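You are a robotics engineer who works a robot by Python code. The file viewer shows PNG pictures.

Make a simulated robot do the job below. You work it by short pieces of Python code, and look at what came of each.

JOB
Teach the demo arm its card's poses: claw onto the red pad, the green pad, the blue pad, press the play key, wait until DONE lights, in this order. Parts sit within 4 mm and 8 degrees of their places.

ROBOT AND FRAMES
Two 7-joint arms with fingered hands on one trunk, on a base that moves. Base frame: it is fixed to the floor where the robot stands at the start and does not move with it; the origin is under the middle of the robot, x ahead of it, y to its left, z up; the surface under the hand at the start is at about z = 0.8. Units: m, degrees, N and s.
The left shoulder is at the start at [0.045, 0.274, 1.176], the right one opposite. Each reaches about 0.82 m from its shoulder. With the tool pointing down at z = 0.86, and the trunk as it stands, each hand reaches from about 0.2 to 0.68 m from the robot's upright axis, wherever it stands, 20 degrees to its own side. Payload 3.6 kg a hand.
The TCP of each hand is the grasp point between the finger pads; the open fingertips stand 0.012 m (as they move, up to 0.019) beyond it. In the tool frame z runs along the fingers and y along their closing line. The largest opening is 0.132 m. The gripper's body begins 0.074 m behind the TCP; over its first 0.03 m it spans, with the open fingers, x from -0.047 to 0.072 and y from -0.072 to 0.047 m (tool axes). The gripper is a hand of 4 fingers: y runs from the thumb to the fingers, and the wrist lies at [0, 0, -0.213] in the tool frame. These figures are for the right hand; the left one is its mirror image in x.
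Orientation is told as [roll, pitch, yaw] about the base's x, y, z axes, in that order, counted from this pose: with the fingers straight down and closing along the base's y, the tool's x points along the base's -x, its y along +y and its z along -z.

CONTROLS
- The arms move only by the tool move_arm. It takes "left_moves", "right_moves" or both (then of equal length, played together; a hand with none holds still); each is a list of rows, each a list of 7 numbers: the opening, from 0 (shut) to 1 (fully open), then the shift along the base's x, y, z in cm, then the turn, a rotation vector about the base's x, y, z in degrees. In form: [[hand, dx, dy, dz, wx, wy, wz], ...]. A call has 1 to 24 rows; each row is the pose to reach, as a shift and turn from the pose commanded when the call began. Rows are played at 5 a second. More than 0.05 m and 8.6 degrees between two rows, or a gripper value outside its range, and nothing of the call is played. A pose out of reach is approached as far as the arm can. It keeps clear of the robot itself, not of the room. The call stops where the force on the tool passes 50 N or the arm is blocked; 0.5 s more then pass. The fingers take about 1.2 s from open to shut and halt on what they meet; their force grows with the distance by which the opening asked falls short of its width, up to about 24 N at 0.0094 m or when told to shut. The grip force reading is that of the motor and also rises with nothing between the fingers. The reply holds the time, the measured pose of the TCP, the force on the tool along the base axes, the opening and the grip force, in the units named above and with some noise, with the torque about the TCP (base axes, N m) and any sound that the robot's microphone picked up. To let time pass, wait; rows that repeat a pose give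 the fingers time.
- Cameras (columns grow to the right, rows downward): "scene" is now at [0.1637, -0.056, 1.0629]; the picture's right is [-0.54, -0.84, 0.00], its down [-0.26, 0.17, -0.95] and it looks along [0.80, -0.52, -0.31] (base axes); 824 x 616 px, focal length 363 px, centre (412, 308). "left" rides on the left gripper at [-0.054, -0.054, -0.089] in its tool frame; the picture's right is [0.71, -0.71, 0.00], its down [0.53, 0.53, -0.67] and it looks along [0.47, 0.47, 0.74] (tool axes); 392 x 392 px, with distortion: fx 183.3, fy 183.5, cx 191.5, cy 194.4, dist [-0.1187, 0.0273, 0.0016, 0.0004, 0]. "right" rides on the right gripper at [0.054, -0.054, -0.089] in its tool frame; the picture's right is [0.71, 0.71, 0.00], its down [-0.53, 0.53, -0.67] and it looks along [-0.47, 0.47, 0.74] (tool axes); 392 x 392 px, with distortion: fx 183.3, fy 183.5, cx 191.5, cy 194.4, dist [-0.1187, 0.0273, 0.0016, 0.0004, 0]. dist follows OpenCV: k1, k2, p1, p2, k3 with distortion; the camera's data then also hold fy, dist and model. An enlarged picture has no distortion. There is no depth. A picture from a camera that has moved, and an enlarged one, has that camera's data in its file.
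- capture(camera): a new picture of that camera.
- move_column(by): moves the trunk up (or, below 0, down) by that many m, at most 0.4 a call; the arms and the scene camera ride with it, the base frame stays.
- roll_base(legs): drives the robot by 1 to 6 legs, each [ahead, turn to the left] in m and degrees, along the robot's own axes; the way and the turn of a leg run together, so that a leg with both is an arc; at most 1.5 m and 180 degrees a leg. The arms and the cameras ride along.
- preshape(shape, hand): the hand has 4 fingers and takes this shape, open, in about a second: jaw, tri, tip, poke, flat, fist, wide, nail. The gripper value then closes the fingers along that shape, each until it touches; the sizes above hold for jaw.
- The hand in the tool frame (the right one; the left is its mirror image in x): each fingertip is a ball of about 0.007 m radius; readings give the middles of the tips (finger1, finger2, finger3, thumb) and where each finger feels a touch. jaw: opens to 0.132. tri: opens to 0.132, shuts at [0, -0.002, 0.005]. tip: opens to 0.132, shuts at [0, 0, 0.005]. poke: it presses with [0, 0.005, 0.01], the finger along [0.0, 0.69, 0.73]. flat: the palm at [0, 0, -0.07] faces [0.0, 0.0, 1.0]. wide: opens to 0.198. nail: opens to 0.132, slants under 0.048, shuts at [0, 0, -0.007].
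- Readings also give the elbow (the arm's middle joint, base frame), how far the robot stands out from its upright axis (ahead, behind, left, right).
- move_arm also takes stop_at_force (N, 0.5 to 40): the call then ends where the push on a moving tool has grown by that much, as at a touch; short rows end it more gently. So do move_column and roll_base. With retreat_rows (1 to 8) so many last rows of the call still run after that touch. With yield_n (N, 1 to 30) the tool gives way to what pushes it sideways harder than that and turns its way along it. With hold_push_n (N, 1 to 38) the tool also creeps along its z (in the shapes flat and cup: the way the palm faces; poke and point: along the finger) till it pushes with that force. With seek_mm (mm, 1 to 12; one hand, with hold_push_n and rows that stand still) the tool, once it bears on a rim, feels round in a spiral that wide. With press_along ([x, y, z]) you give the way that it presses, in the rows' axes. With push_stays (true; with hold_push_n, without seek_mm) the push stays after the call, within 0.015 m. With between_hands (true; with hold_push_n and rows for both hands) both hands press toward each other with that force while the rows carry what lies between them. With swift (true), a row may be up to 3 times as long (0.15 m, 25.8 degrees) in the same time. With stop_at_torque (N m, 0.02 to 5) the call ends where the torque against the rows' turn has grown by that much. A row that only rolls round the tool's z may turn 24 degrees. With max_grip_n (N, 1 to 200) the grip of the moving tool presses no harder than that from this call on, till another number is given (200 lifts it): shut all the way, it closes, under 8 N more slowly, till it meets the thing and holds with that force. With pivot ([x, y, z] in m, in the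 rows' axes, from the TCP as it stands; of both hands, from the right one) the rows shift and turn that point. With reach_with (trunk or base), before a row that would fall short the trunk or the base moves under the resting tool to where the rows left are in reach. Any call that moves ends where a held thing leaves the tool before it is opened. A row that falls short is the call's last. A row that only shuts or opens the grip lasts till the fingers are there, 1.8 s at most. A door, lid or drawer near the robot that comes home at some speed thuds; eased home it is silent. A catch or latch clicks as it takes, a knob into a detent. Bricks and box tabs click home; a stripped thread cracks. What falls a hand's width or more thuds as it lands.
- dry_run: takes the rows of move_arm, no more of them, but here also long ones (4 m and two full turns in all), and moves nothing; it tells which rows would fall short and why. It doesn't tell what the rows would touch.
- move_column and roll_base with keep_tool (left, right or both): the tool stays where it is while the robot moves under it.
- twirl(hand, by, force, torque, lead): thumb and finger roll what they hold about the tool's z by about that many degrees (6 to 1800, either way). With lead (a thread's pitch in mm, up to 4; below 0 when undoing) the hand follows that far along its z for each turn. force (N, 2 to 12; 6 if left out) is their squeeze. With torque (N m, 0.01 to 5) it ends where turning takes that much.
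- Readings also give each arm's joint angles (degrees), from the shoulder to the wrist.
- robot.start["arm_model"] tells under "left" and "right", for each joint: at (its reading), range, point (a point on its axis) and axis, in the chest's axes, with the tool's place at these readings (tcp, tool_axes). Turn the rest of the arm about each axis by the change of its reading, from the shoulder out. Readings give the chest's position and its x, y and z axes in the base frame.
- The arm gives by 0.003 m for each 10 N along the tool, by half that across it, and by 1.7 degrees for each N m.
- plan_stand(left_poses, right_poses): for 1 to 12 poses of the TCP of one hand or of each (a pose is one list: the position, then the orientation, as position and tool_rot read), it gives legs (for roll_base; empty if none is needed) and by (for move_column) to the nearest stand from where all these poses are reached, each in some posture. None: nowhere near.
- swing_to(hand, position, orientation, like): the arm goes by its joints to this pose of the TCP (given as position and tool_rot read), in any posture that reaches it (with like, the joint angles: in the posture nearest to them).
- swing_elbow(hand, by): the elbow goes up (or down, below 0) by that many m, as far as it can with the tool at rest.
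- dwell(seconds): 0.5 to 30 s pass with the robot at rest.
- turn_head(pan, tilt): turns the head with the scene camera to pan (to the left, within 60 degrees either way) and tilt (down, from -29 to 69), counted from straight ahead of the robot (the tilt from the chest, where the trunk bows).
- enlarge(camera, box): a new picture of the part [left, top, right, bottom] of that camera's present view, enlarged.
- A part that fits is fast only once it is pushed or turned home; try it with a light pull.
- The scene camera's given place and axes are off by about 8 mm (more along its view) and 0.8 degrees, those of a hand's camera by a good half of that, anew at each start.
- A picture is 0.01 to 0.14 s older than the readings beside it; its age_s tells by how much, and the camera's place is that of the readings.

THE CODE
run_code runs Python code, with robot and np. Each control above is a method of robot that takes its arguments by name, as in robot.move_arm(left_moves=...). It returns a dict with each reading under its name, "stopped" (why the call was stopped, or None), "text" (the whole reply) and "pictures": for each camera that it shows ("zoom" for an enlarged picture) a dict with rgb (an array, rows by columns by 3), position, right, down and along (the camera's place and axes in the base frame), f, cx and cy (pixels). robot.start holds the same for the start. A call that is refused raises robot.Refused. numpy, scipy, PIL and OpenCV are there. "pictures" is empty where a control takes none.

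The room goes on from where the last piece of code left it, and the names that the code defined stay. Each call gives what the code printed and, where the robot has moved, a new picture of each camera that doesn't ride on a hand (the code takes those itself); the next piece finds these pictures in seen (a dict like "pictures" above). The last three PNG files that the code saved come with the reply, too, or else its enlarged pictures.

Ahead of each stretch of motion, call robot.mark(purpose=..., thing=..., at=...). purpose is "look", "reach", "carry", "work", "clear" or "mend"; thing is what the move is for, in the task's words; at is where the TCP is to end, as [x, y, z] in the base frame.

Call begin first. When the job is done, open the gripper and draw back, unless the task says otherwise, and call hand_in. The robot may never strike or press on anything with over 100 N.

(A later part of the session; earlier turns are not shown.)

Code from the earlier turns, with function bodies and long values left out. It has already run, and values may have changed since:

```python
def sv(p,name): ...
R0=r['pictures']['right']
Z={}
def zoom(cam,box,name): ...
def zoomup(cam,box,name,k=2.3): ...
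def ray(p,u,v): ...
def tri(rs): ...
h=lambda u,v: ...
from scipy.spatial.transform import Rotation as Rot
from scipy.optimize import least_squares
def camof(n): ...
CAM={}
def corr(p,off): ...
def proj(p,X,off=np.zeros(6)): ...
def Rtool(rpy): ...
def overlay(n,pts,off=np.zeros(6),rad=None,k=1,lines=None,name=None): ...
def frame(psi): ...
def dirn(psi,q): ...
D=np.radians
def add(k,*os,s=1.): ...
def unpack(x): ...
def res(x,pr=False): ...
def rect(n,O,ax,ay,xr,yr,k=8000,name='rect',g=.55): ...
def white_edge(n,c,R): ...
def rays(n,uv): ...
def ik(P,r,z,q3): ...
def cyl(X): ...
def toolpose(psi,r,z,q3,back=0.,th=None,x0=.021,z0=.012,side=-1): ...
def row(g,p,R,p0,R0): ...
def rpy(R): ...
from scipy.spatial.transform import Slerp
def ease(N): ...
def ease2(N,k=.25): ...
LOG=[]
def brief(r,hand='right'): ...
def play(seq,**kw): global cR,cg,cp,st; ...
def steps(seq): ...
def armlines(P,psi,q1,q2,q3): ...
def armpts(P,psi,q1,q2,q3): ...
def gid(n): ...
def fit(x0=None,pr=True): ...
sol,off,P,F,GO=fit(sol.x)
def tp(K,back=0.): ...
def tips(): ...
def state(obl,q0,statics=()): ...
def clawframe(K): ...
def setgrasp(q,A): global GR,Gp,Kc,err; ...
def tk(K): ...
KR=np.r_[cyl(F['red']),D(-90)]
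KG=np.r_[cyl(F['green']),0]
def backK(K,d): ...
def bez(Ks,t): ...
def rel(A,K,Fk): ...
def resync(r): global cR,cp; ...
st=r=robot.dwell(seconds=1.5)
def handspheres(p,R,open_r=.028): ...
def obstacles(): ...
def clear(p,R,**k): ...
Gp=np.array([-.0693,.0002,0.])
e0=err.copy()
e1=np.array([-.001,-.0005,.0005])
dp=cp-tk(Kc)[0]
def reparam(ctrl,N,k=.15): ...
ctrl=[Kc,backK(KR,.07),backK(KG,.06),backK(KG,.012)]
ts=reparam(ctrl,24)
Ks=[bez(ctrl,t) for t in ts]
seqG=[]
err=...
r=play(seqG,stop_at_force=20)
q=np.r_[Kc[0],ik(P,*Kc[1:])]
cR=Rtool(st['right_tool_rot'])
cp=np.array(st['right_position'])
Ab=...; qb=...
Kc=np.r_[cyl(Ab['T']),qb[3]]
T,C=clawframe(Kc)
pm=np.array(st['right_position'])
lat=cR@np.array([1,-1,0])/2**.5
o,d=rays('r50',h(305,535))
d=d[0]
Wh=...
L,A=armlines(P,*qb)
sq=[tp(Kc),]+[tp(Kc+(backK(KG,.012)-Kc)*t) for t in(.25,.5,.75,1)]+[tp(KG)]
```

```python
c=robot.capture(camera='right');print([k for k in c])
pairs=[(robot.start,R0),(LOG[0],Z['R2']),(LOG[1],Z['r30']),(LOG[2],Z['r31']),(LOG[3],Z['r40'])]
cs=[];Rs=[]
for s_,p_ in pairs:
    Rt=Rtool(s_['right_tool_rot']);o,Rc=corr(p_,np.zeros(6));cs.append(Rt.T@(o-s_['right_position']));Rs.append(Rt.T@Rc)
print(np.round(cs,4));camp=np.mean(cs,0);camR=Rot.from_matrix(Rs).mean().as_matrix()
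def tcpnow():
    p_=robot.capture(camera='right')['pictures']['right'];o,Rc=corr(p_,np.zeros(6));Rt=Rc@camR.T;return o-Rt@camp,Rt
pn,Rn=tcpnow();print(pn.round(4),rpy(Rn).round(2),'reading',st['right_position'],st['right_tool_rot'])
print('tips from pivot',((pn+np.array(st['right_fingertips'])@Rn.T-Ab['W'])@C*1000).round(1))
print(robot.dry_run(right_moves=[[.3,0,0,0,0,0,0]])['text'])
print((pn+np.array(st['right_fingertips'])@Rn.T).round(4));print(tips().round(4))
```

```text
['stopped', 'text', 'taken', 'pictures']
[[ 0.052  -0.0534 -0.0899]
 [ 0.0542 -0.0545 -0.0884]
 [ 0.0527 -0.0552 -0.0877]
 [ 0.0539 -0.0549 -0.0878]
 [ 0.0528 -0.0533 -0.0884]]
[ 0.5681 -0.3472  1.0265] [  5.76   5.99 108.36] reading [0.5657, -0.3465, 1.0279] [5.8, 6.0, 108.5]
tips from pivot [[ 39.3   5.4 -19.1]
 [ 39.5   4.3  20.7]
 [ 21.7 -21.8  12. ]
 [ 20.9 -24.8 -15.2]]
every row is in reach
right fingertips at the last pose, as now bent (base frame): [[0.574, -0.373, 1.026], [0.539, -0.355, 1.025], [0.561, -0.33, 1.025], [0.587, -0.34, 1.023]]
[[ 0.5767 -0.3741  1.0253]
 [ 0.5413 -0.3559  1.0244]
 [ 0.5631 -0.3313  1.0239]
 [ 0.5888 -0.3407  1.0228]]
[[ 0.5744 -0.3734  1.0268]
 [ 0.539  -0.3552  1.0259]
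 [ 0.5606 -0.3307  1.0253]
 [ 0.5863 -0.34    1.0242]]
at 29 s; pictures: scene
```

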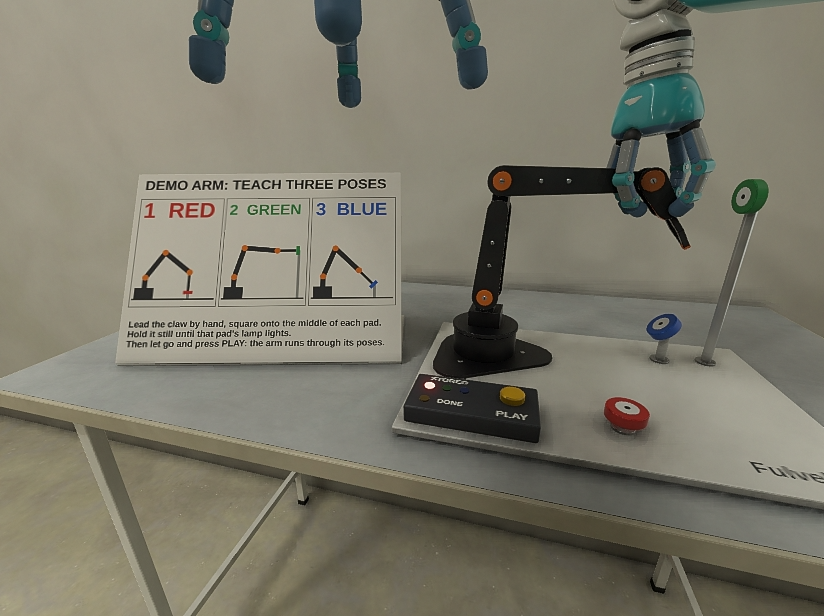

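```python
TH=D(90);X0,Z0=.0175,-.0041
err=pn-cp;print('err',err.round(4))
p1,R1=tp(Kc);p1=p1-np.array([.001,-.0005,-.0005])
piv=np.array([1,1,0])/2**.5*.02+np.array([0,0,.004])
a0=cp+cR@piv;a1=p1+R1@piv;sl=Slerp([0,1],Rot.from_matrix([cR,R1]))
seq=[(.45,cp,cR),(.60,cp,cR),(.64,cp,cR)]
for t in ease2(14,.3):
    R=sl(t).as_matrix();seq.append((.64 if t<.9 else .58,a0+(a1-a0)*t-R@piv,R))
print(steps(seq),[clear(p+err,R,open_r=.05) for g,p,R in seq[-6::2]+seq[-1:]])
robot.mark(purpose="mend",thing="new grip on the demo arm's claw",at=list(map(float,p1)))
r=play(seq);resync(r)
pn,Rn=tcpnow();print('true',pn.round(4),'TCP from pivot',((pn-Ab['W'])@C*1000).round(1))
def tips(): return pn+np.array(st['right_fingertips'])@Rn.T
L,A=armlines(P,*qb)
zoom('scene',[590,100,824,280],'s60');CAM['s60']='s';overlay('s60',tips(),off['scene'],rad=.007,lines=L)
zoomup('right',[110,100,290,260],'r60');overlay('r60',tips(),off['right'],rad=.007,lines=L,k=2)
```

```text
err [ 0.0024 -0.0007 -0.0014]
[2.000e-03 6.417e+00] [(0.039, 'green', 10), (0.023, 'green', 6), (0.014, 'green', 6), (0.013, 'green', 6)]
t 33.9 stopped None pos [ 0.5645 -0.3531  1.0424] err mm [-0.1 -0.2 -0.4] err deg [-0.   0.3 -0.2]
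 F [0.5, 0.6, 0.1] T [-0.01, 0.0, -0.01] gap 0.0764 grip 0.1 q [48.5, 70.9, -31.9, 78.8, -57.9, 66.5, -10.5]
 tips [[0.0448, 0.0004, 0.0044], [-0.0003, 0.0445, 0.0064], [-0.0441, -0.0004, 0.0047], [-0.0008, -0.0447, 0.0061]] chest [0.0064, -0.0001, 1.1526]
 | right joints allow a turn about the tool's z of: [200.0, -160.0]
true [ 0.5647 -0.3535  1.0398] TCP from pivot [19.8  3.1  0.8]
s60 (616, 824, 3) {'position': array([ 0.1789, -0.0143,  1.0638]), 'right': array([-1.385e-01, -9.904e-01,  1.000e-04]), 'down': array([-0.3396,  0.0474, -0.9394]), 'along': array([ 0.9303, -0.1301, -0.3429]), 'f': np.float64(1241.9), 'cx': np.float64(-586.0), 'cy': np.float64(711.8), 'age_s': np.float64(0.08)}
r60 (392, 392, 3) 374.7 176.5 229.1 [ 0.6009 -0.4514  1.0917]
at 34 s; pictures: scene, ov_s60.png, r60.png, ov_r60.png
```

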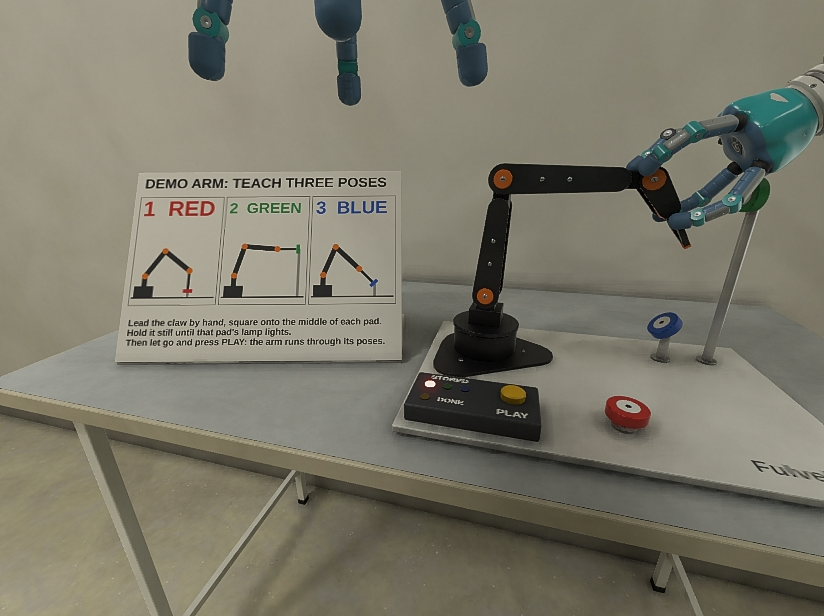

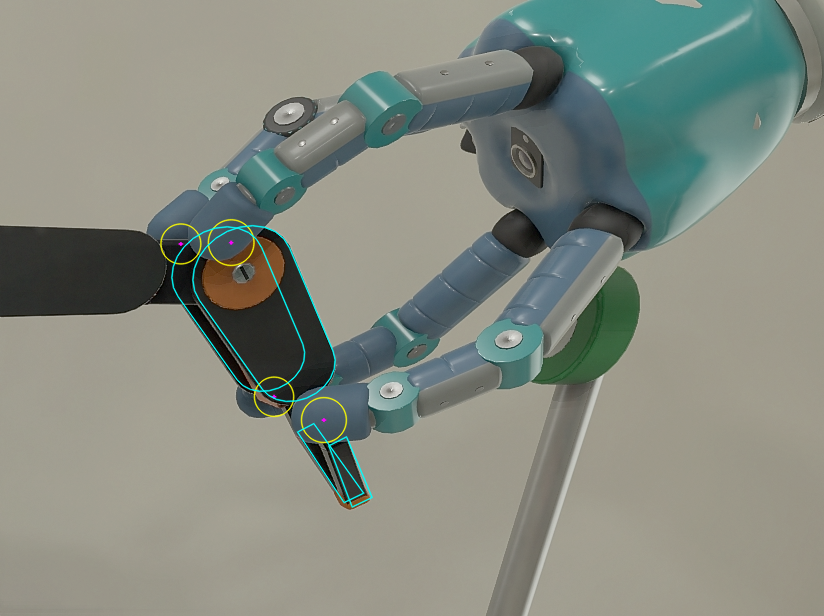

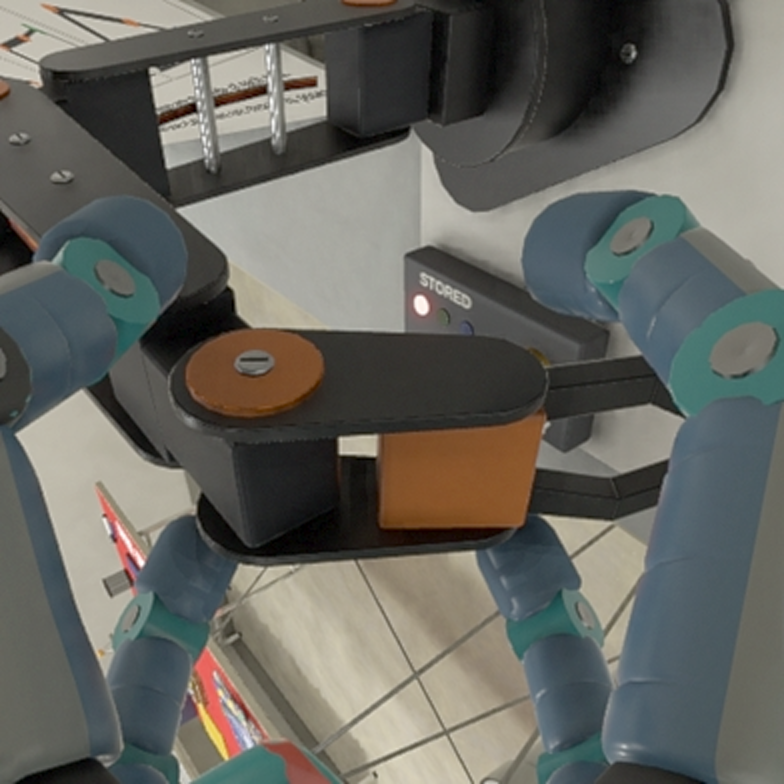

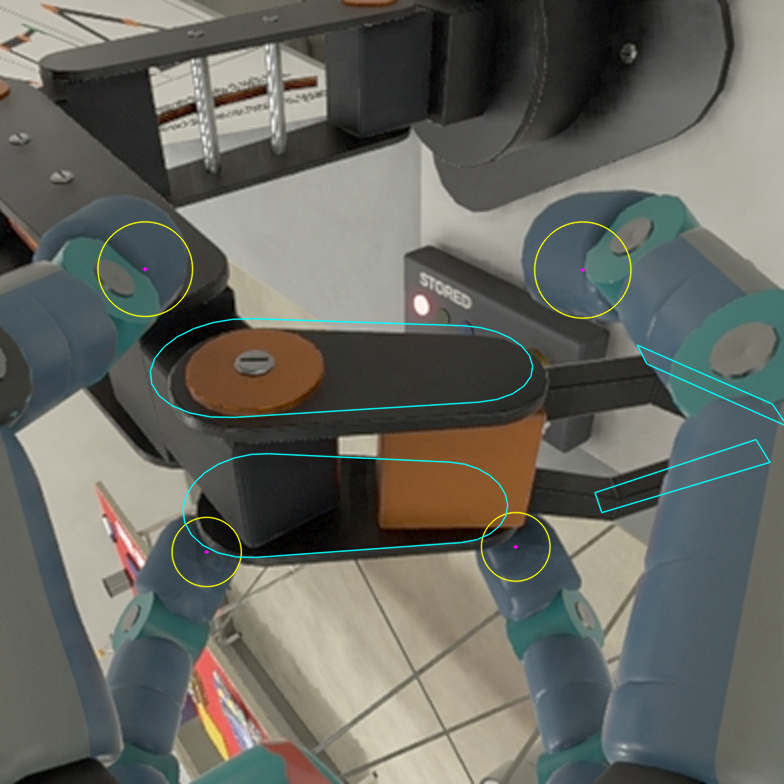

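```python
LOC=dict(wristF=(0,0,-P['w3']),bBN=(P['ba0'],P['bh'],P['bw']),bFN=(P['ba1'],P['bh'],P['bw']),bFF=(P['ba1'],P['bh'],-P['bw']),kTN=(P['ka'],P['kh'],P['kw']))
def inhand(n,feats,W0,C0):
    p_=Z[n];o,Rc=corr(p_,np.zeros(6));Rt=Rc@camR.T;pt=o-Rt@camp
    def rs(x):
        Cc=C0@Rot.from_rotvec(x[3:]).as_matrix()
        return np.r_[np.concatenate([proj(p_,W0+x[:3]+Cc@np.array(LOC[k]),off['right'])[0]-h(u,v) for k,u,v in feats]),x[3:]/D([1,1,5]),x[:3]/.004]
    s=least_squares(rs,np.zeros(6),x_scale=.01);Cc=C0@Rot.from_rotvec(s.x[3:]).as_matrix();W=W0+s.x[:3]
    zt=Cc.T@Rt[:,2];print('TCP from pivot',((pt-W)@Cc*1000).round(1),'theta',np.degrees(np.arctan2(-zt[1],zt[0])).round(1),'dW',(s.x[:3]*1000).round(1),'res',np.abs(s.fun).max().round(1))
    return W,Cc,(pt-W)@Cc
Wh,Ch,g_=inhand('r60',[('wristF',254,361),('bBN',381,530),('bFN',526,528),('bFF',545,411),('kTN',615,520)],Ab['W'],C)
want=np.array([.0178,.0042,0]);dv=Ch@(want-g_);print(dv.round(4))
dv=np.clip(dv,-.002,.002);p1=cp+dv
seq=[(g,p1,cR) for g in(.50,.42,.35,.28,.2,.2,.2)]
robot.mark(purpose="mend",thing="new grip on the demo arm's claw",at=list(map(float,p1)))
r=play(seq);resync(r);pn,Rn=tcpnow()
zoom('scene',[610,130,750,260],'s61');CAM['s61']='s'
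zoomup('right',[110,100,290,260],'r61')
```

```text
TCP from pivot [17.1  3.5 -1.8] theta 89.4 dW [-3.1 -0.  -2.3] res 1.1
[-0.0021 -0.0001 -0.0002]
t 36.0 stopped None pos [ 0.5638 -0.3524  1.041 ] err mm [ 1.2  0.6 -1.6] err deg [-0.2  0.2 -0.3]
 F [-0.2, 0.3, -0.4] T [0.0, -0.03, 0.02] gap 0.0477 grip 24.0 q [48.2, 71.1, -31.8, 79.5, -57.9, 66.2, -10.3]
 tips [[0.0284, 0.0003, 0.0042], [0.0001, 0.0272, 0.0037], [-0.0274, 0.0001, 0.0039], [-0.0003, -0.0281, 0.0048]] chest [0.0067, -0.0001, 1.1526]
 | right_mean force: [0.19, 0.86, -0.17]
 | right_touch: [[0.0258, 0.0034, 0.0063], [0.0023, 0.0253, 0.005], [-0.0251, -0.0026, 0.0055], [-0.0017, -0.0256, 0.0036]]
 | right joints allow a turn about the tool's z of: [200.0, -160.0]
s61 (616, 824, 3) {'position': array([ 0.1791, -0.0142,  1.0637]), 'right': array([-1.385e-01, -9.904e-01,  2.000e-04]), 'down': array([-0.3398,  0.0473, -0.9393]), 'along': array([ 0.9302, -0.1301, -0.3431]), 'f': np.float64(1719.6), 'cx': np.float64(-857.9), 'cy': np.float64(843.4), 'age_s': np.float64(0.066)}
r61 (392, 392, 3) 374.7 176.5 229.1 [ 0.6002 -0.4512  1.0941]
at 36 s; pictures: scene, s61.png, r61.png
```

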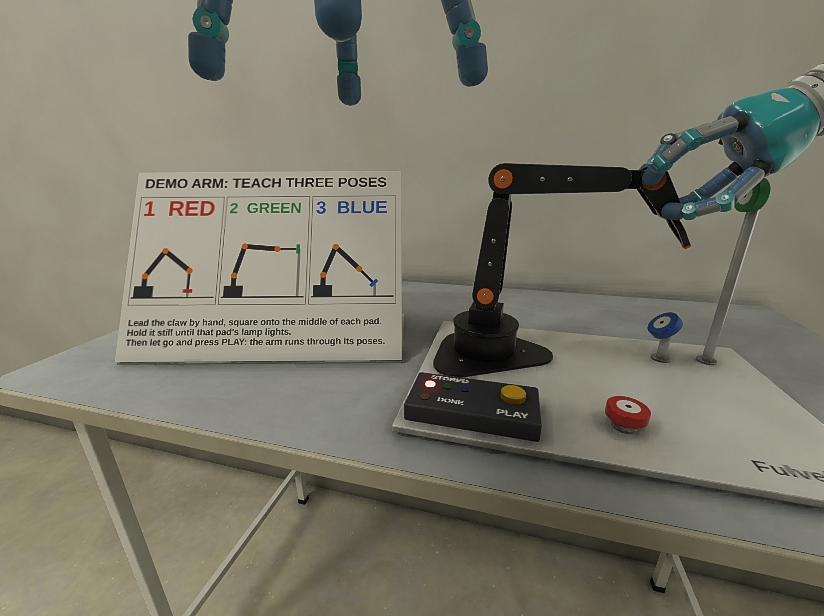

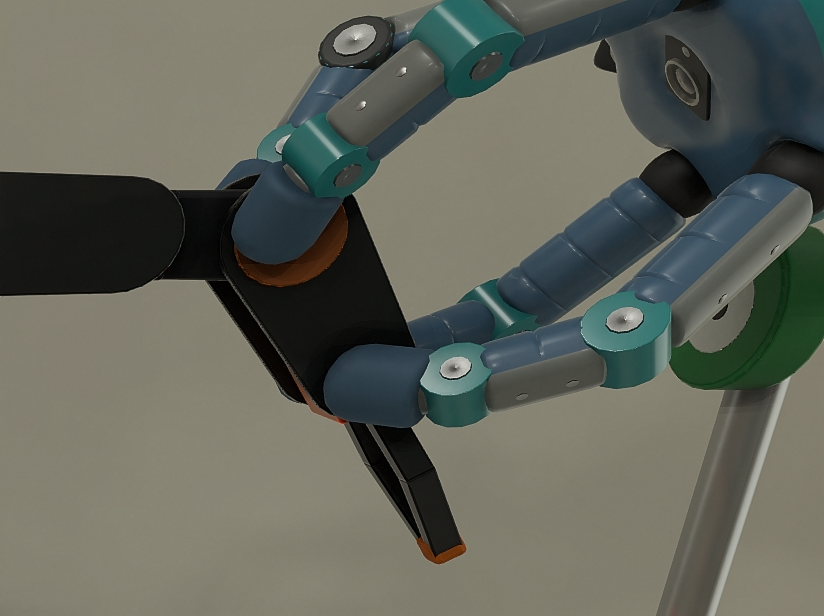

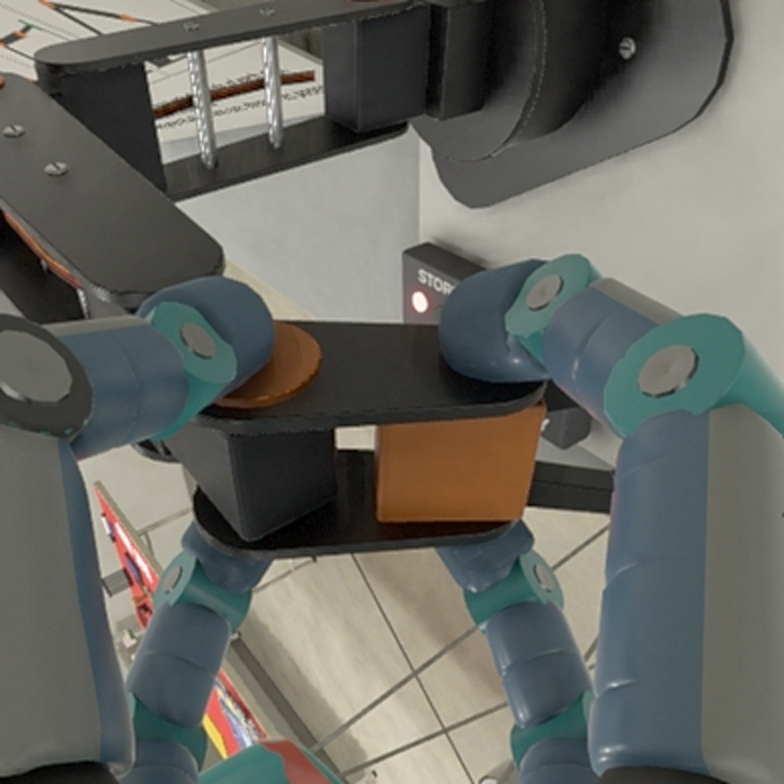

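```python
qc,Ac=state([('tBN','s61',440,563,2),('tTN','s61',466,551,2),('kTN','s61',435,469,1.5),('kBN','s61',404,483,1.5),('bBN','r61',*h(378,522),1.2),('bFN','r61',*h(523,521),1.2),('bFF','r61',*h(543,404),1.5),('f1F','r61',*h(13,130),.8),('f2F','r61',*h(56,168),.8),('u1F','r61',*h(193,27),.8),('u2F','r61',*h(267,11),.8)],qb,[('ps1','r61',*h(627,47),.8)])
def setgrasp2(q,A):
    global Gp,GR,err,Kc
    Kc=np.r_[cyl(A['T']),q[3]];T,C=clawframe(Kc);Gp=C.T@(pn-T);GR=C.T@cR;err=pn-cp
    print('Gp',(Gp*1000).round(1),'err',(err*1000).round(1),'lateral axis in claw frame',(GR@np.array([1,-1,0])/2**.5).round(3))
setgrasp2(qc,Ac)
Wc=backK(Kc,P['L3']);Wg=backK(KG,P['L3']+.012)
def pathG(t): return backK(Wc+(Wg-Wc)*t,-P['L3'])
print([clear(*(lambda p,R:(p+err,R))(*tk(pathG(t))))[0] for t in np.linspace(0,1,11)])
seq=[(.2,*tk(pathG(.25*t))) for t in ease(6)];print(steps(seq))
robot.mark(purpose="carry",thing="the claw onto the green pad",at=list(map(float,tk(KG)[0]+err)))
r=play(seq,stop_at_force=20);resync(r);pn,Rn=tcpnow()
K=pathG(.25);q=np.r_[K[0],ik(P,*K[1:])];L,A=armlines(P,*q)
zoom('scene',[610,130,750,260],'s62');CAM['s62']='s';overlay('s62',[],off['scene'],lines=L)
zoomup('right',[110,100,290,260],'r62')
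```

```text
q [-116.73   85.77   -0.4   -55.01] tip [ 0.547  -0.3866  0.9802] res 2.0 [('right', array([ 0. , -0.8,  0.6])), ('scene', array([ 0.1, -0.1, -0.1]))]
Gp [-72.1   5.1  -0.1] err [ 1.3 -0.3 -0.5] lateral axis in claw frame [-0.005 -0.007 -1.   ]
[0.012, 0.023, 0.023, 0.025, 0.024, 0.024, 0.026, 0.03, 0.035, 0.041, 0.046]
[3.000e-03 3.389e+00]
t 37.5 stopped None pos [ 0.5694 -0.3614  1.0415] err mm [ 0.9  2.3 -0.1] err deg [ 0.2 -0.1 -0.1]
 F [0.9, 4.9, -0.3] T [0.01, -0.03, -0.05] gap 0.0477 grip 23.9 q [59.6, 69.2, -39.5, 73.1, -66.1, 77.5, -8.0]
 tips [[0.0284, 0.0003, 0.0042], [0.0001, 0.0272, 0.0037], [-0.0274, 0.0001, 0.0039], [-0.0003, -0.0281, 0.0048]] chest [0.0068, 0.0003, 1.1526]
 | right_touch: [[0.0264, 0.0032, 0.0056], [0.0027, 0.0249, 0.0046], [-0.0251, -0.0036, 0.0057], [-0.0024, -0.025, 0.0037]]
 | right joints allow a turn about the tool's z of: [190.0, -160.0]
s62 (616, 824, 3) {'position': array([ 0.1792, -0.0139,  1.0637]), 'right': array([-1.385e-01, -9.904e-01,  5.000e-04]), 'down': array([-0.34  ,  0.047 , -0.9392]), 'along': array([ 0.9302, -0.1302, -0.3432]), 'f': np.float64(1719.6), 'cx': np.float64(-857.9), 'cy': np.float64(843.4), 'age_s': np.float64(0.072)}
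r62 (392, 392, 3) 374.7 176.5 229.1 [ 0.6176 -0.4456  1.107 ]
at 38 s; pictures: scene, s62.png, ov_s62.png, r62.png
```

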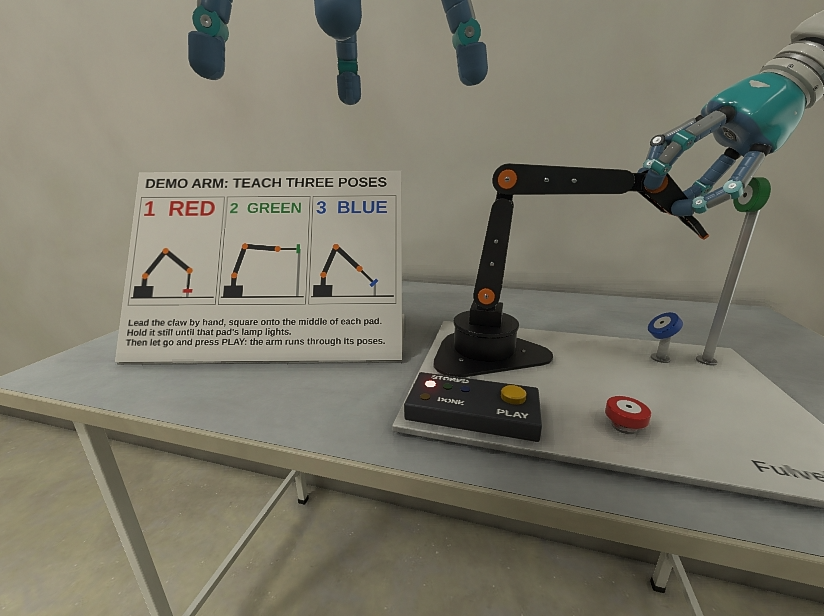

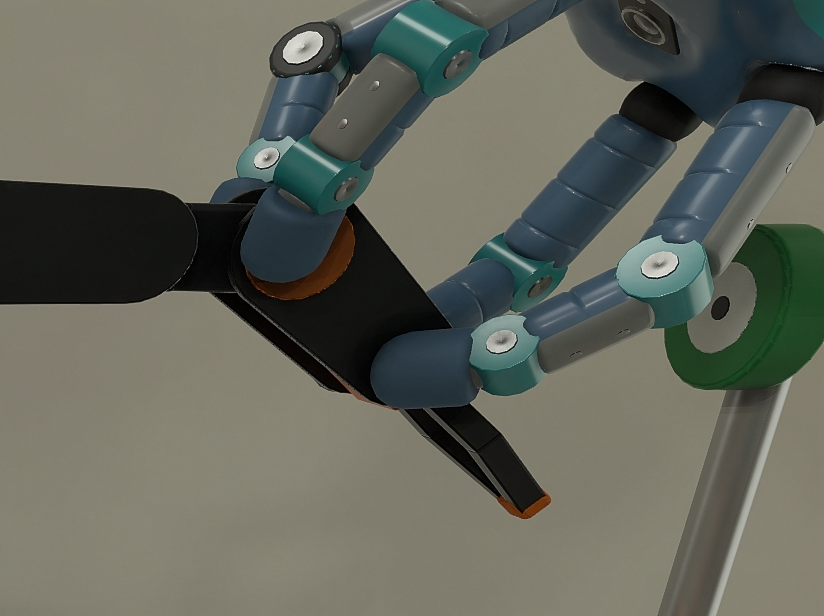

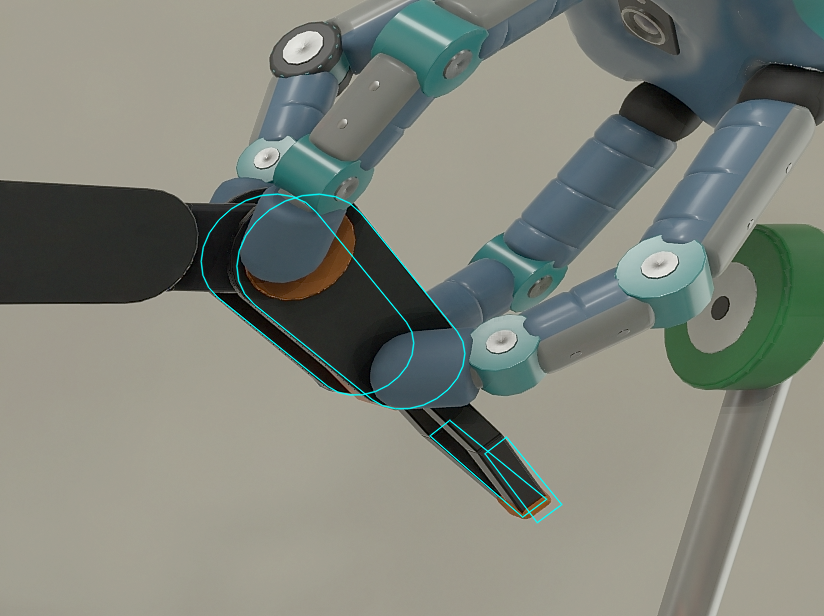

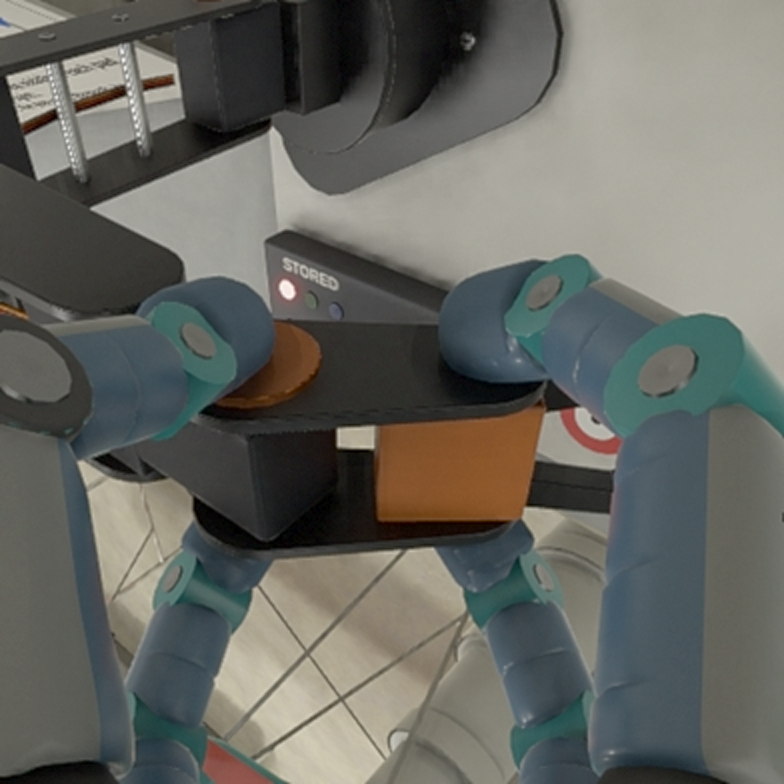

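```python
print('err',((pn-cp)*1000).round(1))
seq=[(.2,*tk(pathG(.25+.75*t))) for t in ease2(14,.25)];print(steps(seq))
r=play(seq,stop_at_force=20);resync(r);pn,Rn=tcpnow();print('err',((pn-cp)*1000).round(1))
K=pathG(1);q=np.r_[K[0],ik(P,*K[1:])];L,A=armlines(P,*q)
zoom('scene',[640,140,780,245],'s70');CAM['s70']='s'
zoom('scene',[455,130,715,325],'s71');CAM['s71']='s'
zoomup('right',[140,80,392,280],'r70')
for n_,ks in(('s70',['tTN','tBN','tTF','kTN','kBN']),('s71',['elbow','shoulder'])): print({k:proj(Z[n_],A[k],off['scene'])[0].round(0).tolist() for k in ks})
print(proj(Z['r70'],np.array([F['green'],A['T']]),off['right'])*2)
```

```text
err [ 1.8  1.1 -1.4]
[3.000e-03 4.022e+00]
t 40.7 stopped None pos [ 0.5937 -0.3863  1.0415] err mm [0.5 2.3 1.3] err deg [ 0.5  0.  -0.1]
 F [0.6, 3.3, 0.0] T [0.08, 0.03, 0.03] gap 0.0477 grip 23.5 q [84.9, 53.4, -61.7, 51.7, -92.5, 101.6, -14.6]
 tips [[0.0284, 0.0003, 0.0042], [0.0001, 0.0272, 0.0037], [-0.0274, 0.0001, 0.0039], [-0.0003, -0.0281, 0.0048]] chest [0.0068, 0.0002, 1.1526]
 | right_touch: [[0.0261, 0.0029, 0.006], [0.0025, 0.0251, 0.005], [-0.025, -0.0029, 0.0059], [-0.0022, -0.025, 0.0045]]
 | right joints allow a turn about the tool's z of: [180.0, -150.0]
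err [ 2.2  0.4 -0.3]
s70 (616, 824, 3) {'position': array([ 0.1792, -0.014 ,  1.0637]), 'right': array([-1.384e-01, -9.904e-01,  4.000e-04]), 'down': array([-0.3399,  0.0471, -0.9393]), 'along': array([ 0.9302, -0.1302, -0.3432]), 'f': np.float64(2129.0), 'cx': np.float64(-1336.3), 'cy': np.float64(985.6), 'age_s': np.float64(0.085)}
s71 (616, 824, 3) {'position': array([ 0.1792, -0.014 ,  1.0637]), 'right': array([-1.384e-01, -9.904e-01,  4.000e-04]), 'down': array([-0.3399,  0.0471, -0.9393]), 'along': array([ 0.9302, -0.1302, -0.3432]), 'f': np.float64(1146.4), 'cx': np.float64(-134.5), 'cy': np.float64(562.3), 'age_s': np.float64(0.085)}
r70 (392, 392, 3) 252.1 75.1 220.1 [ 0.67   -0.4064  1.1276]
{'tTN': [571.0, 308.0], 'tBN': [562.0, 340.0], 'tTF': [543.0, 306.0], 'kTN': [472.0, 314.0], 'kBN': [464.0, 342.0]}
{'elbow': [218.0, 162.0], 'shoulder': [109.0, 527.0]}
[[482.82447001 423.81653122]
 [436.73863633 423.91441299]]
at 41 s; pictures: scene, s70.png, s71.png, r70.png
```

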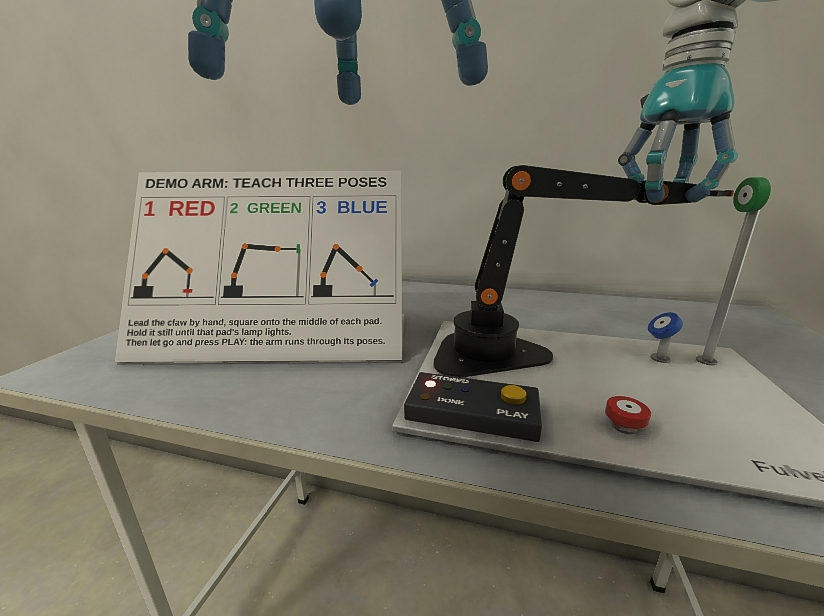

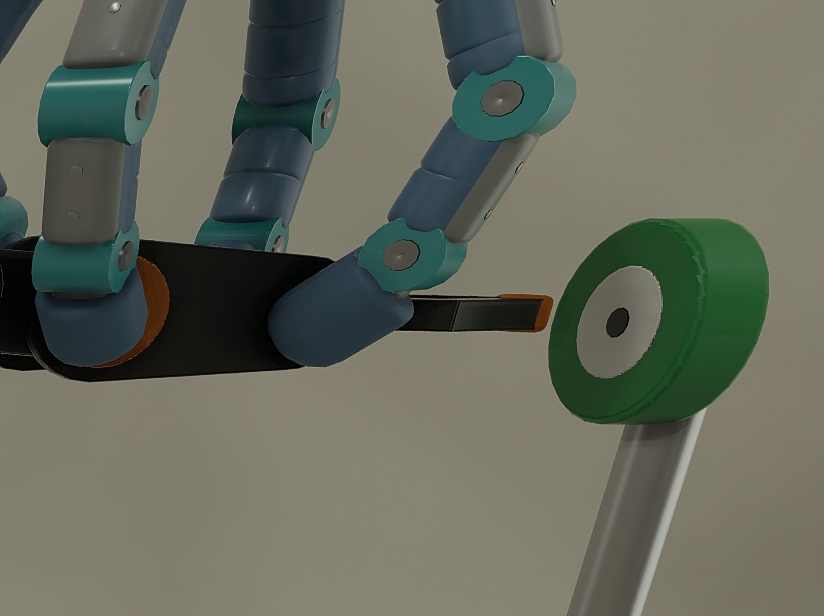

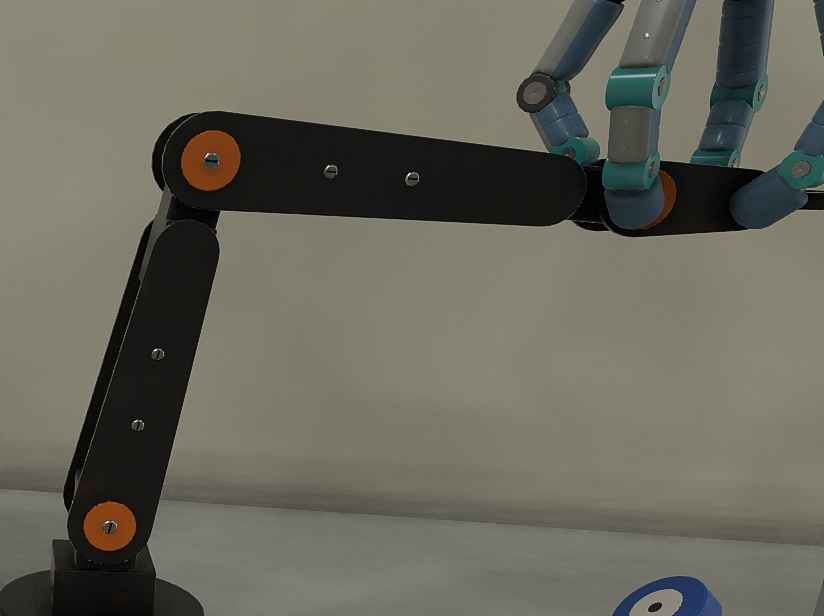

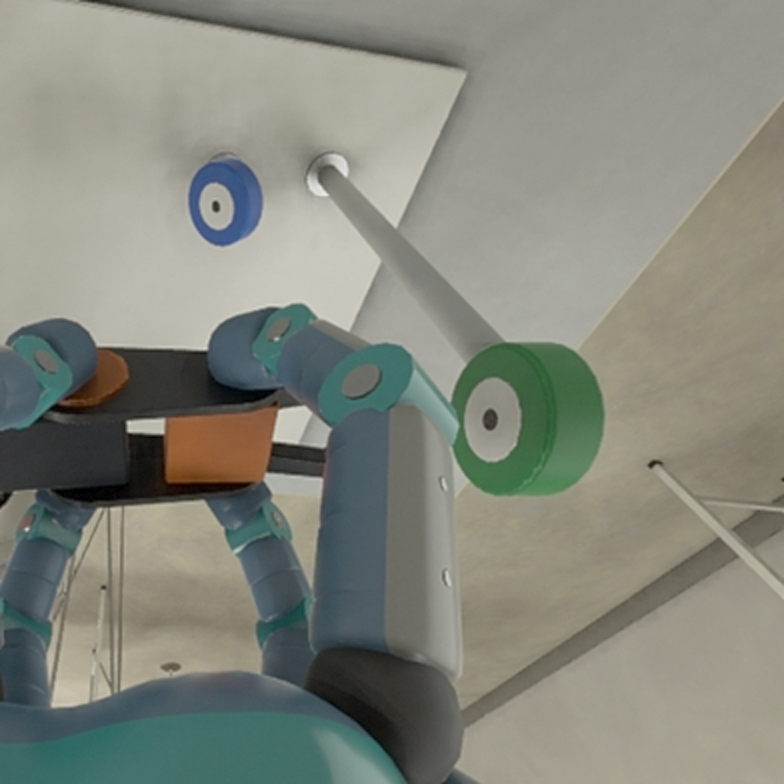

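```python
add('green',('r70',*h(490,419.5)),('s70',617.5,322.5),('s50',605.5,332.5),s=.6);add('blue',('r70',*h(216,206)),('r50',*h(409,66)),('s71',655,607),s=.6)
add('cFR',('r70',*h(467,71)),s=1);add('red',('r41',*h(465,361)),s=1.5);add('red',('s41',401.5,395.5),s=.6);add('ps1',('r61',*h(627,47)),('r40',*h(324,94)),s=.8);add('ps2',('r40',*h(293,301)),s=.8)
sol,off,P,F,GO=fit(sol.x,pr=False)
KR=np.r_[cyl(F['red']),D(-90)];KG=np.r_[cyl(F['green']),0];KB=np.r_[cyl(F['blue']),D(-45)]
qd,Ad=state([('elbow','s71',211,160.5,.7),('shoulder','s71',109.5,527,.7),('f1','s71',330.5,171.5,.7),('f2','s71',412,178.5,.7),('u1','s71',157.5,354,.7),('u2','s71',138,425,.7),
 ('tTN','s70',554,298,2),('tBN','s70',544,332,2),('kTN','s70',459,302,1.5),('kBN','s70',451,331,1.5),('bBN','r70',*h(166,483),1),('bFN','r70',*h(265,483),1),('bFF','r70',*h(277,404),1.2)],q,
 [('green','s70',617.5,322.5,.5),('green','r70',*h(490,419.5),.5),('blue','r70',*h(216,206),.5)])
print('tip - pad (a,n,m) mm',rel(Ad,KG,F['green']))
```

```text
scene [ 5.7  1.  -2.3] [-0.56 -0.72  0.22]
right [ -0.4  -2.3 -10.8] [-0.21 -0.25  0.25]
{'bx': 0.6478, 'by': -0.1873, 'zs': 0.9044, 'L1': 0.1505, 'L2': 0.1607, 'L3': 0.0899, 'psi': -127.64, 'q1': 108.04, 'q2': -13.99, 'q3': -65.88, 'w1': 0.026, 'w2': 0.0219, 'w3': 0.0182, 'w4': 0.0207, 'w5': 0.0246, 'tf1': 0.0453, 'tf2': 0.0755, 'tu1': 0.0754, 'tu2': 0.0451, 'pa': 0.0218, 'pw': 0.02, 'pz0': 0.8595, 'pz1': 0.8816, 'ba0': 0.0201, 'ba1': 0.0458, 'bw': 0.0128, 'bh': 0.0077, 'ka': 0.0641, 'kw': 0.0167, 'kh': 0.0027, 'tw': 0.0041, 'th': 0.0031, 'zb': 0.8099, 'zl': 0.8345}
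red [ 0.4576 -0.2777  0.8365] [0.6 0.7 0.8] r 0.2106 az -154.58
green [ 0.574  -0.4709  1.0342] [0.8 1.1 0.7] r 0.293 az -104.58
blue [ 0.588 -0.417  0.867] [0.8 1.  0.8] r 0.2373 az -104.58
play [ 0.4938 -0.1689  0.8397] [0.6 0.6 0.8] r 0.155 az 173.17
bfoot [ 0.586  -0.4276  0.8129] [2.1 2.2 1.4] r 0.2481 az -104.42
gfoot [ 0.5707 -0.4855  0.8129] [2.1 2.5 1.4] r 0.308 az -104.48
q [-104.4    79.15   -5.32   -0.88] tip [ 0.5786 -0.4567  1.0359] res 1.1 [('right', array([-0.7,  0.3, -0. ])), ('scene', array([-0. , -0.1, -0. ]))]
tip - pad (a,n,m) mm [-14.9   1.7  -0.8]
at 41 s; pictures: none, as the robot has not moved
```

```python
aG,nG,mG=dirn(KG[0],KG[3]);dv=F['green']-Ad['T']+.0002*aG;p0=cp.copy();da=(dv@aG)*aG
seq=[(.2,p0+da*t+(dv-da)*min(1,1.6*t),cR) for t in ease(6)]
robot.mark(purpose="carry",thing="the claw onto the green pad",at=list(map(float,pn+dv)))
r=play(seq,stop_at_force=5);resync(r)
robot.mark(purpose="work",thing="hold the claw still on the green pad",at=list(map(float,r['right_position'])))
st=r=robot.dwell(seconds=1.5);brief(r);pn,Rn=tcpnow()
zoom('scene',[640,140,780,245],'s72');CAM['s72']='s'
zoom('scene',[400,350,540,455],'s73');CAM['s73']='s'
```

```text
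t 42.2 stopped None pos [ 0.5892 -0.3997  1.0384] err mm [ 0.6  3.2 -0.1] err deg [ 0.4 -0.  -0.1]
 F [2.3, 4.5, -1.0] T [-0.03, 0.0, -0.09] gap 0.0477 grip 23.6 q [83.9, 55.3, -61.6, 52.9, -92.3, 101.3, -15.4]
 tips [[0.0284, 0.0003, 0.0042], [0.0001, 0.0272, 0.0037], [-0.0274, 0.0001, 0.0039], [-0.0003, -0.0281, 0.0048]] chest [0.0075, 0.0001, 1.1512]
 | right_touch: [[0.0256, 0.0026, 0.0063], [0.0033, 0.0251, 0.0057], [-0.0243, -0.0032, 0.0046], [-0.0018, -0.0248, 0.0042]]
 | right joints allow a turn about the tool's z of: [190.0, -150.0]
t 43.7 stopped None pos [ 0.5891 -0.3999  1.0385] err mm [0.5 3.  0. ] err deg [ 0.4 -0.  -0.1]
 F [2.1, 4.1, -0.8] T [-0.05, 0.04, -0.09] gap 0.0477 grip 23.5 q [83.9, 55.3, -61.6, 52.8, -92.3, 101.3, -15.4]
 tips [[0.0284, 0.0003, 0.0042], [0.0001, 0.0272, 0.0037], [-0.0274, 0.0001, 0.0039], [-0.0003, -0.0281, 0.0048]] chest [0.0074, 0.0002, 1.1512]
 | right_mean force: [1.82, 4.38, 0.04]
 | right_touch: [[0.0254, 0.0037, 0.0047], [0.0028, 0.0248, 0.006], [-0.0245, -0.0023, 0.0049], [-0.0022, -0.0251, 0.0043]]
s72 (616, 824, 3) {'position': array([ 0.1795, -0.0139,  1.0637]), 'right': array([-1.384e-01, -9.904e-01,  6.000e-04]), 'down': array([-0.3402,  0.047 , -0.9392]), 'along': array([ 0.9301, -0.1302, -0.3435]), 'f': np.float64(2129.0), 'cx': np.float64(-1336.3), 'cy': np.float64(985.6), 'age_s': np.float64(0.064)}
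s73 (616, 824, 3) {'position': array([ 0.1795, -0.0139,  1.0637]), 'right': array([-1.384e-01, -9.904e-01,  6.000e-04]), 'down': array([-0.3402,  0.047 , -0.9392]), 'along': array([ 0.9301, -0.1302, -0.3435]), 'f': np.float64(2129.0), 'cx': np.float64(71.7), 'cy': np.float64(-246.4), 'age_s': np.float64(0.064)}
at 44 s; pictures: scene, s72.png, s73.png
```

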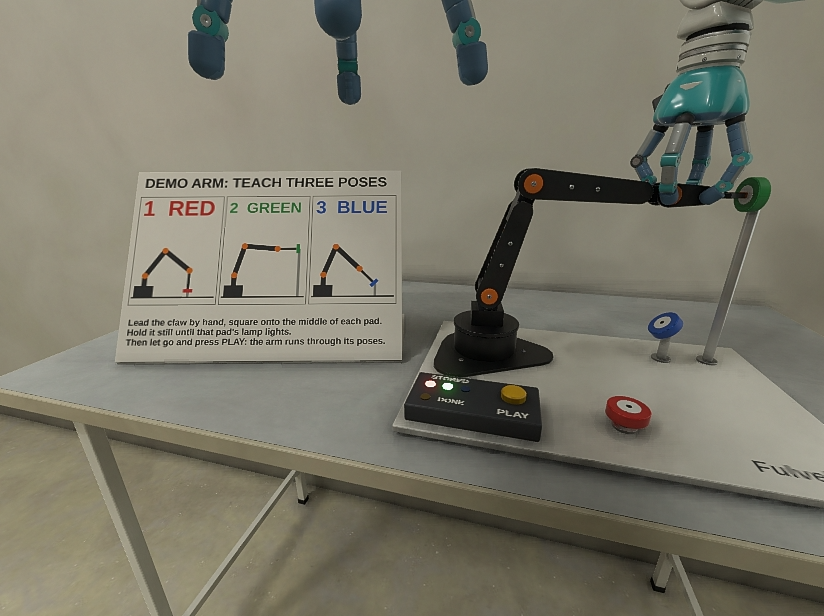

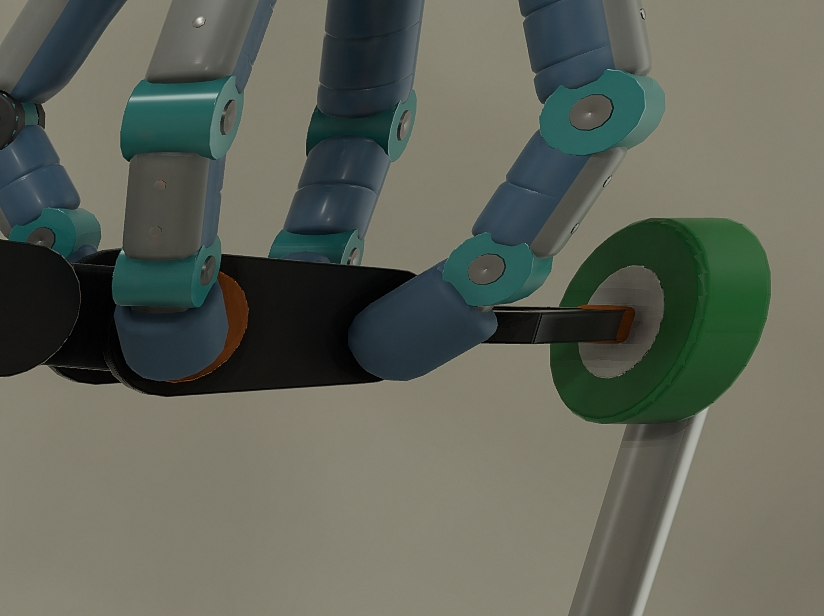

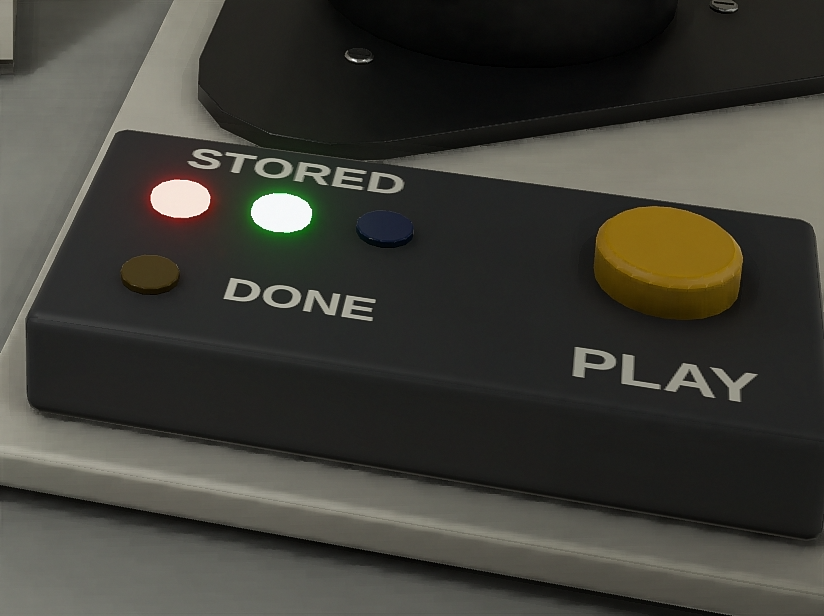

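```python
Kc=KG.copy();Kc[3]=D(-.7);T,C=clawframe(Kc)
Gp=C.T@(pn-T);GR=C.T@cR;err=pn-cp;print('Gp',(Gp*1000).round(1),'err',(err*1000).round(1))
qB=ik(P,*KB[1:]);relB=qB[2]-qB[1];print('blue q',np.degrees(qB).round(1))
def Kq(psi,q1,q2,q3):
    A=armpts(P,psi,q1,q2,q3);return np.r_[cyl(A['T']),q3]
Km=Kq(KB[0],D(82),D(-17)-relB,D(-17));print(Km)
ctrl=[Kc,backK(Kc,.035),Km];e0=err.copy();e1=np.array([.0015,-.001,-.0003]);seq=[]
for t in ease2(10,.3):
    K=bez(ctrl,t);err=e0+(e1-e0)*t;seq.append((.2,*tk(K)))
print(steps(seq),min(clear(p+err,R) for g,p,R in seq))
robot.mark(purpose="carry",thing="the claw toward the blue pad",at=list(map(float,seq[-1][1]+err)))
r=play(seq,stop_at_force=20);resync(r);pn,Rn=tcpnow();err=pn-cp;print('err',(err*1000).round(1))
if not r['stopped']:
    TH=D(63);X0,Z0=.0158,.0053
    Cn=Rn@GR.T;Wn=pn-Cn@(Gp+[P['L3'],0,0]);T,C=clawframe(Km)
    p1,R1=tp(Km);p1=p1+(Wn-(T-P['L3']*C[:,0]))-err
    sl=Slerp([0,1],Rot.from_matrix([cR,R1]))
    seq=[(.42,cp,cR),(.54,cp,cR)]+[(.58 if t<.9 else .54,cp+(p1-cp)*t,sl(t).as_matrix()) for t in ease(7)]
    print(steps(seq),min(clear(p+err,R,open_r=.045) for g,p,R in seq))
    robot.mark(purpose="reach",thing="the claw, in a steeper grip that clears the green pad",at=list(map(float,p1+err)))
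    r=play(seq);resync(r);pn,Rn=tcpnow()
q=np.r_[Km[0],ik(P,*Km[1:])];L,A=armlines(P,*q)
zoom('scene',[590,150,760,290],'s80');CAM['s80']='s';overlay('s80',tips(),off['scene'],rad=.007,lines=L)
zoomup('right',[110,100,290,260],'r80')
```

```text
Gp [-72.6   1.6   2.1] err [ 1.7  2.8 -1.8]
blue q [ 67.  -44.3 -45. ]
[-1.82532386  0.26106848  0.98193527 -0.29670597]
[0.008 3.33 ] (0.032, 'green', 13)
t 46.5 stopped None pos [ 0.5961 -0.3715  1.0054] err mm [0.2 0.2 0.4] err deg [ 0.1  0.4 -0.3]
 F [0.2, -1.3, -0.3] T [-0.04, -0.03, -0.01] gap 0.0477 grip 24.0 q [75.9, 56.3, -54.4, 54.8, -83.7, 92.7, -16.0]
 tips [[0.0284, 0.0003, 0.0042], [0.0001, 0.0272, 0.0037], [-0.0274, 0.0001, 0.0039], [-0.0003, -0.0281, 0.0048]] chest [0.007, -0.0003, 1.1512]
 | right_touch: [[0.0259, 0.0033, 0.0057], [0.0029, 0.0253, 0.0055], [-0.0248, -0.0026, 0.0058], [-0.0022, -0.0248, 0.0041]]
 | right joints allow a turn about the tool's z of: [190.0, -150.0]
err [ 0.7 -0.4 -0.2]
[1.000e-03 5.501e+00] (0.038, 'green', 0)
t 49.7 stopped None pos [ 0.5982 -0.3721  1.0057] err mm [ 0.1 -0.3 -0.3] err deg [ 0.2 -0.1 -0.2]
 F [0.5, -0.1, 0.0] T [-0.02, 0.0, 0.01] gap 0.0709 grip 0.0 q [85.0, 48.3, -67.3, 52.2, -98.3, 101.2, -10.2]
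 tips [[0.0416, -0.0002, 0.0053], [0.0007, 0.0426, 0.0056], [-0.0411, -0.0003, 0.0045], [0.0005, -0.0421, 0.005]] chest [0.007, -0.0001, 1.1512]
 | right joints allow a turn about the tool's z of: [180.0, -160.0]
s80 (616, 824, 3) {'position': array([ 0.1791, -0.0142,  1.0637]), 'right': array([-1.385e-01, -9.904e-01,  2.000e-04]), 'down': array([-0.3398,  0.0473, -0.9393]), 'along': array([ 0.9302, -0.1301, -0.3431]), 'f': np.float64(1596.7), 'cx': np.float64(-745.2), 'cy': np.float64(695.2), 'age_s': np.float64(0.075)}
r80 (392, 392, 3) 374.7 176.5 229.1 [ 0.6763 -0.3757  1.0937]
at 50 s; pictures: scene, s80.png, ov_s80.png, r80.png
```

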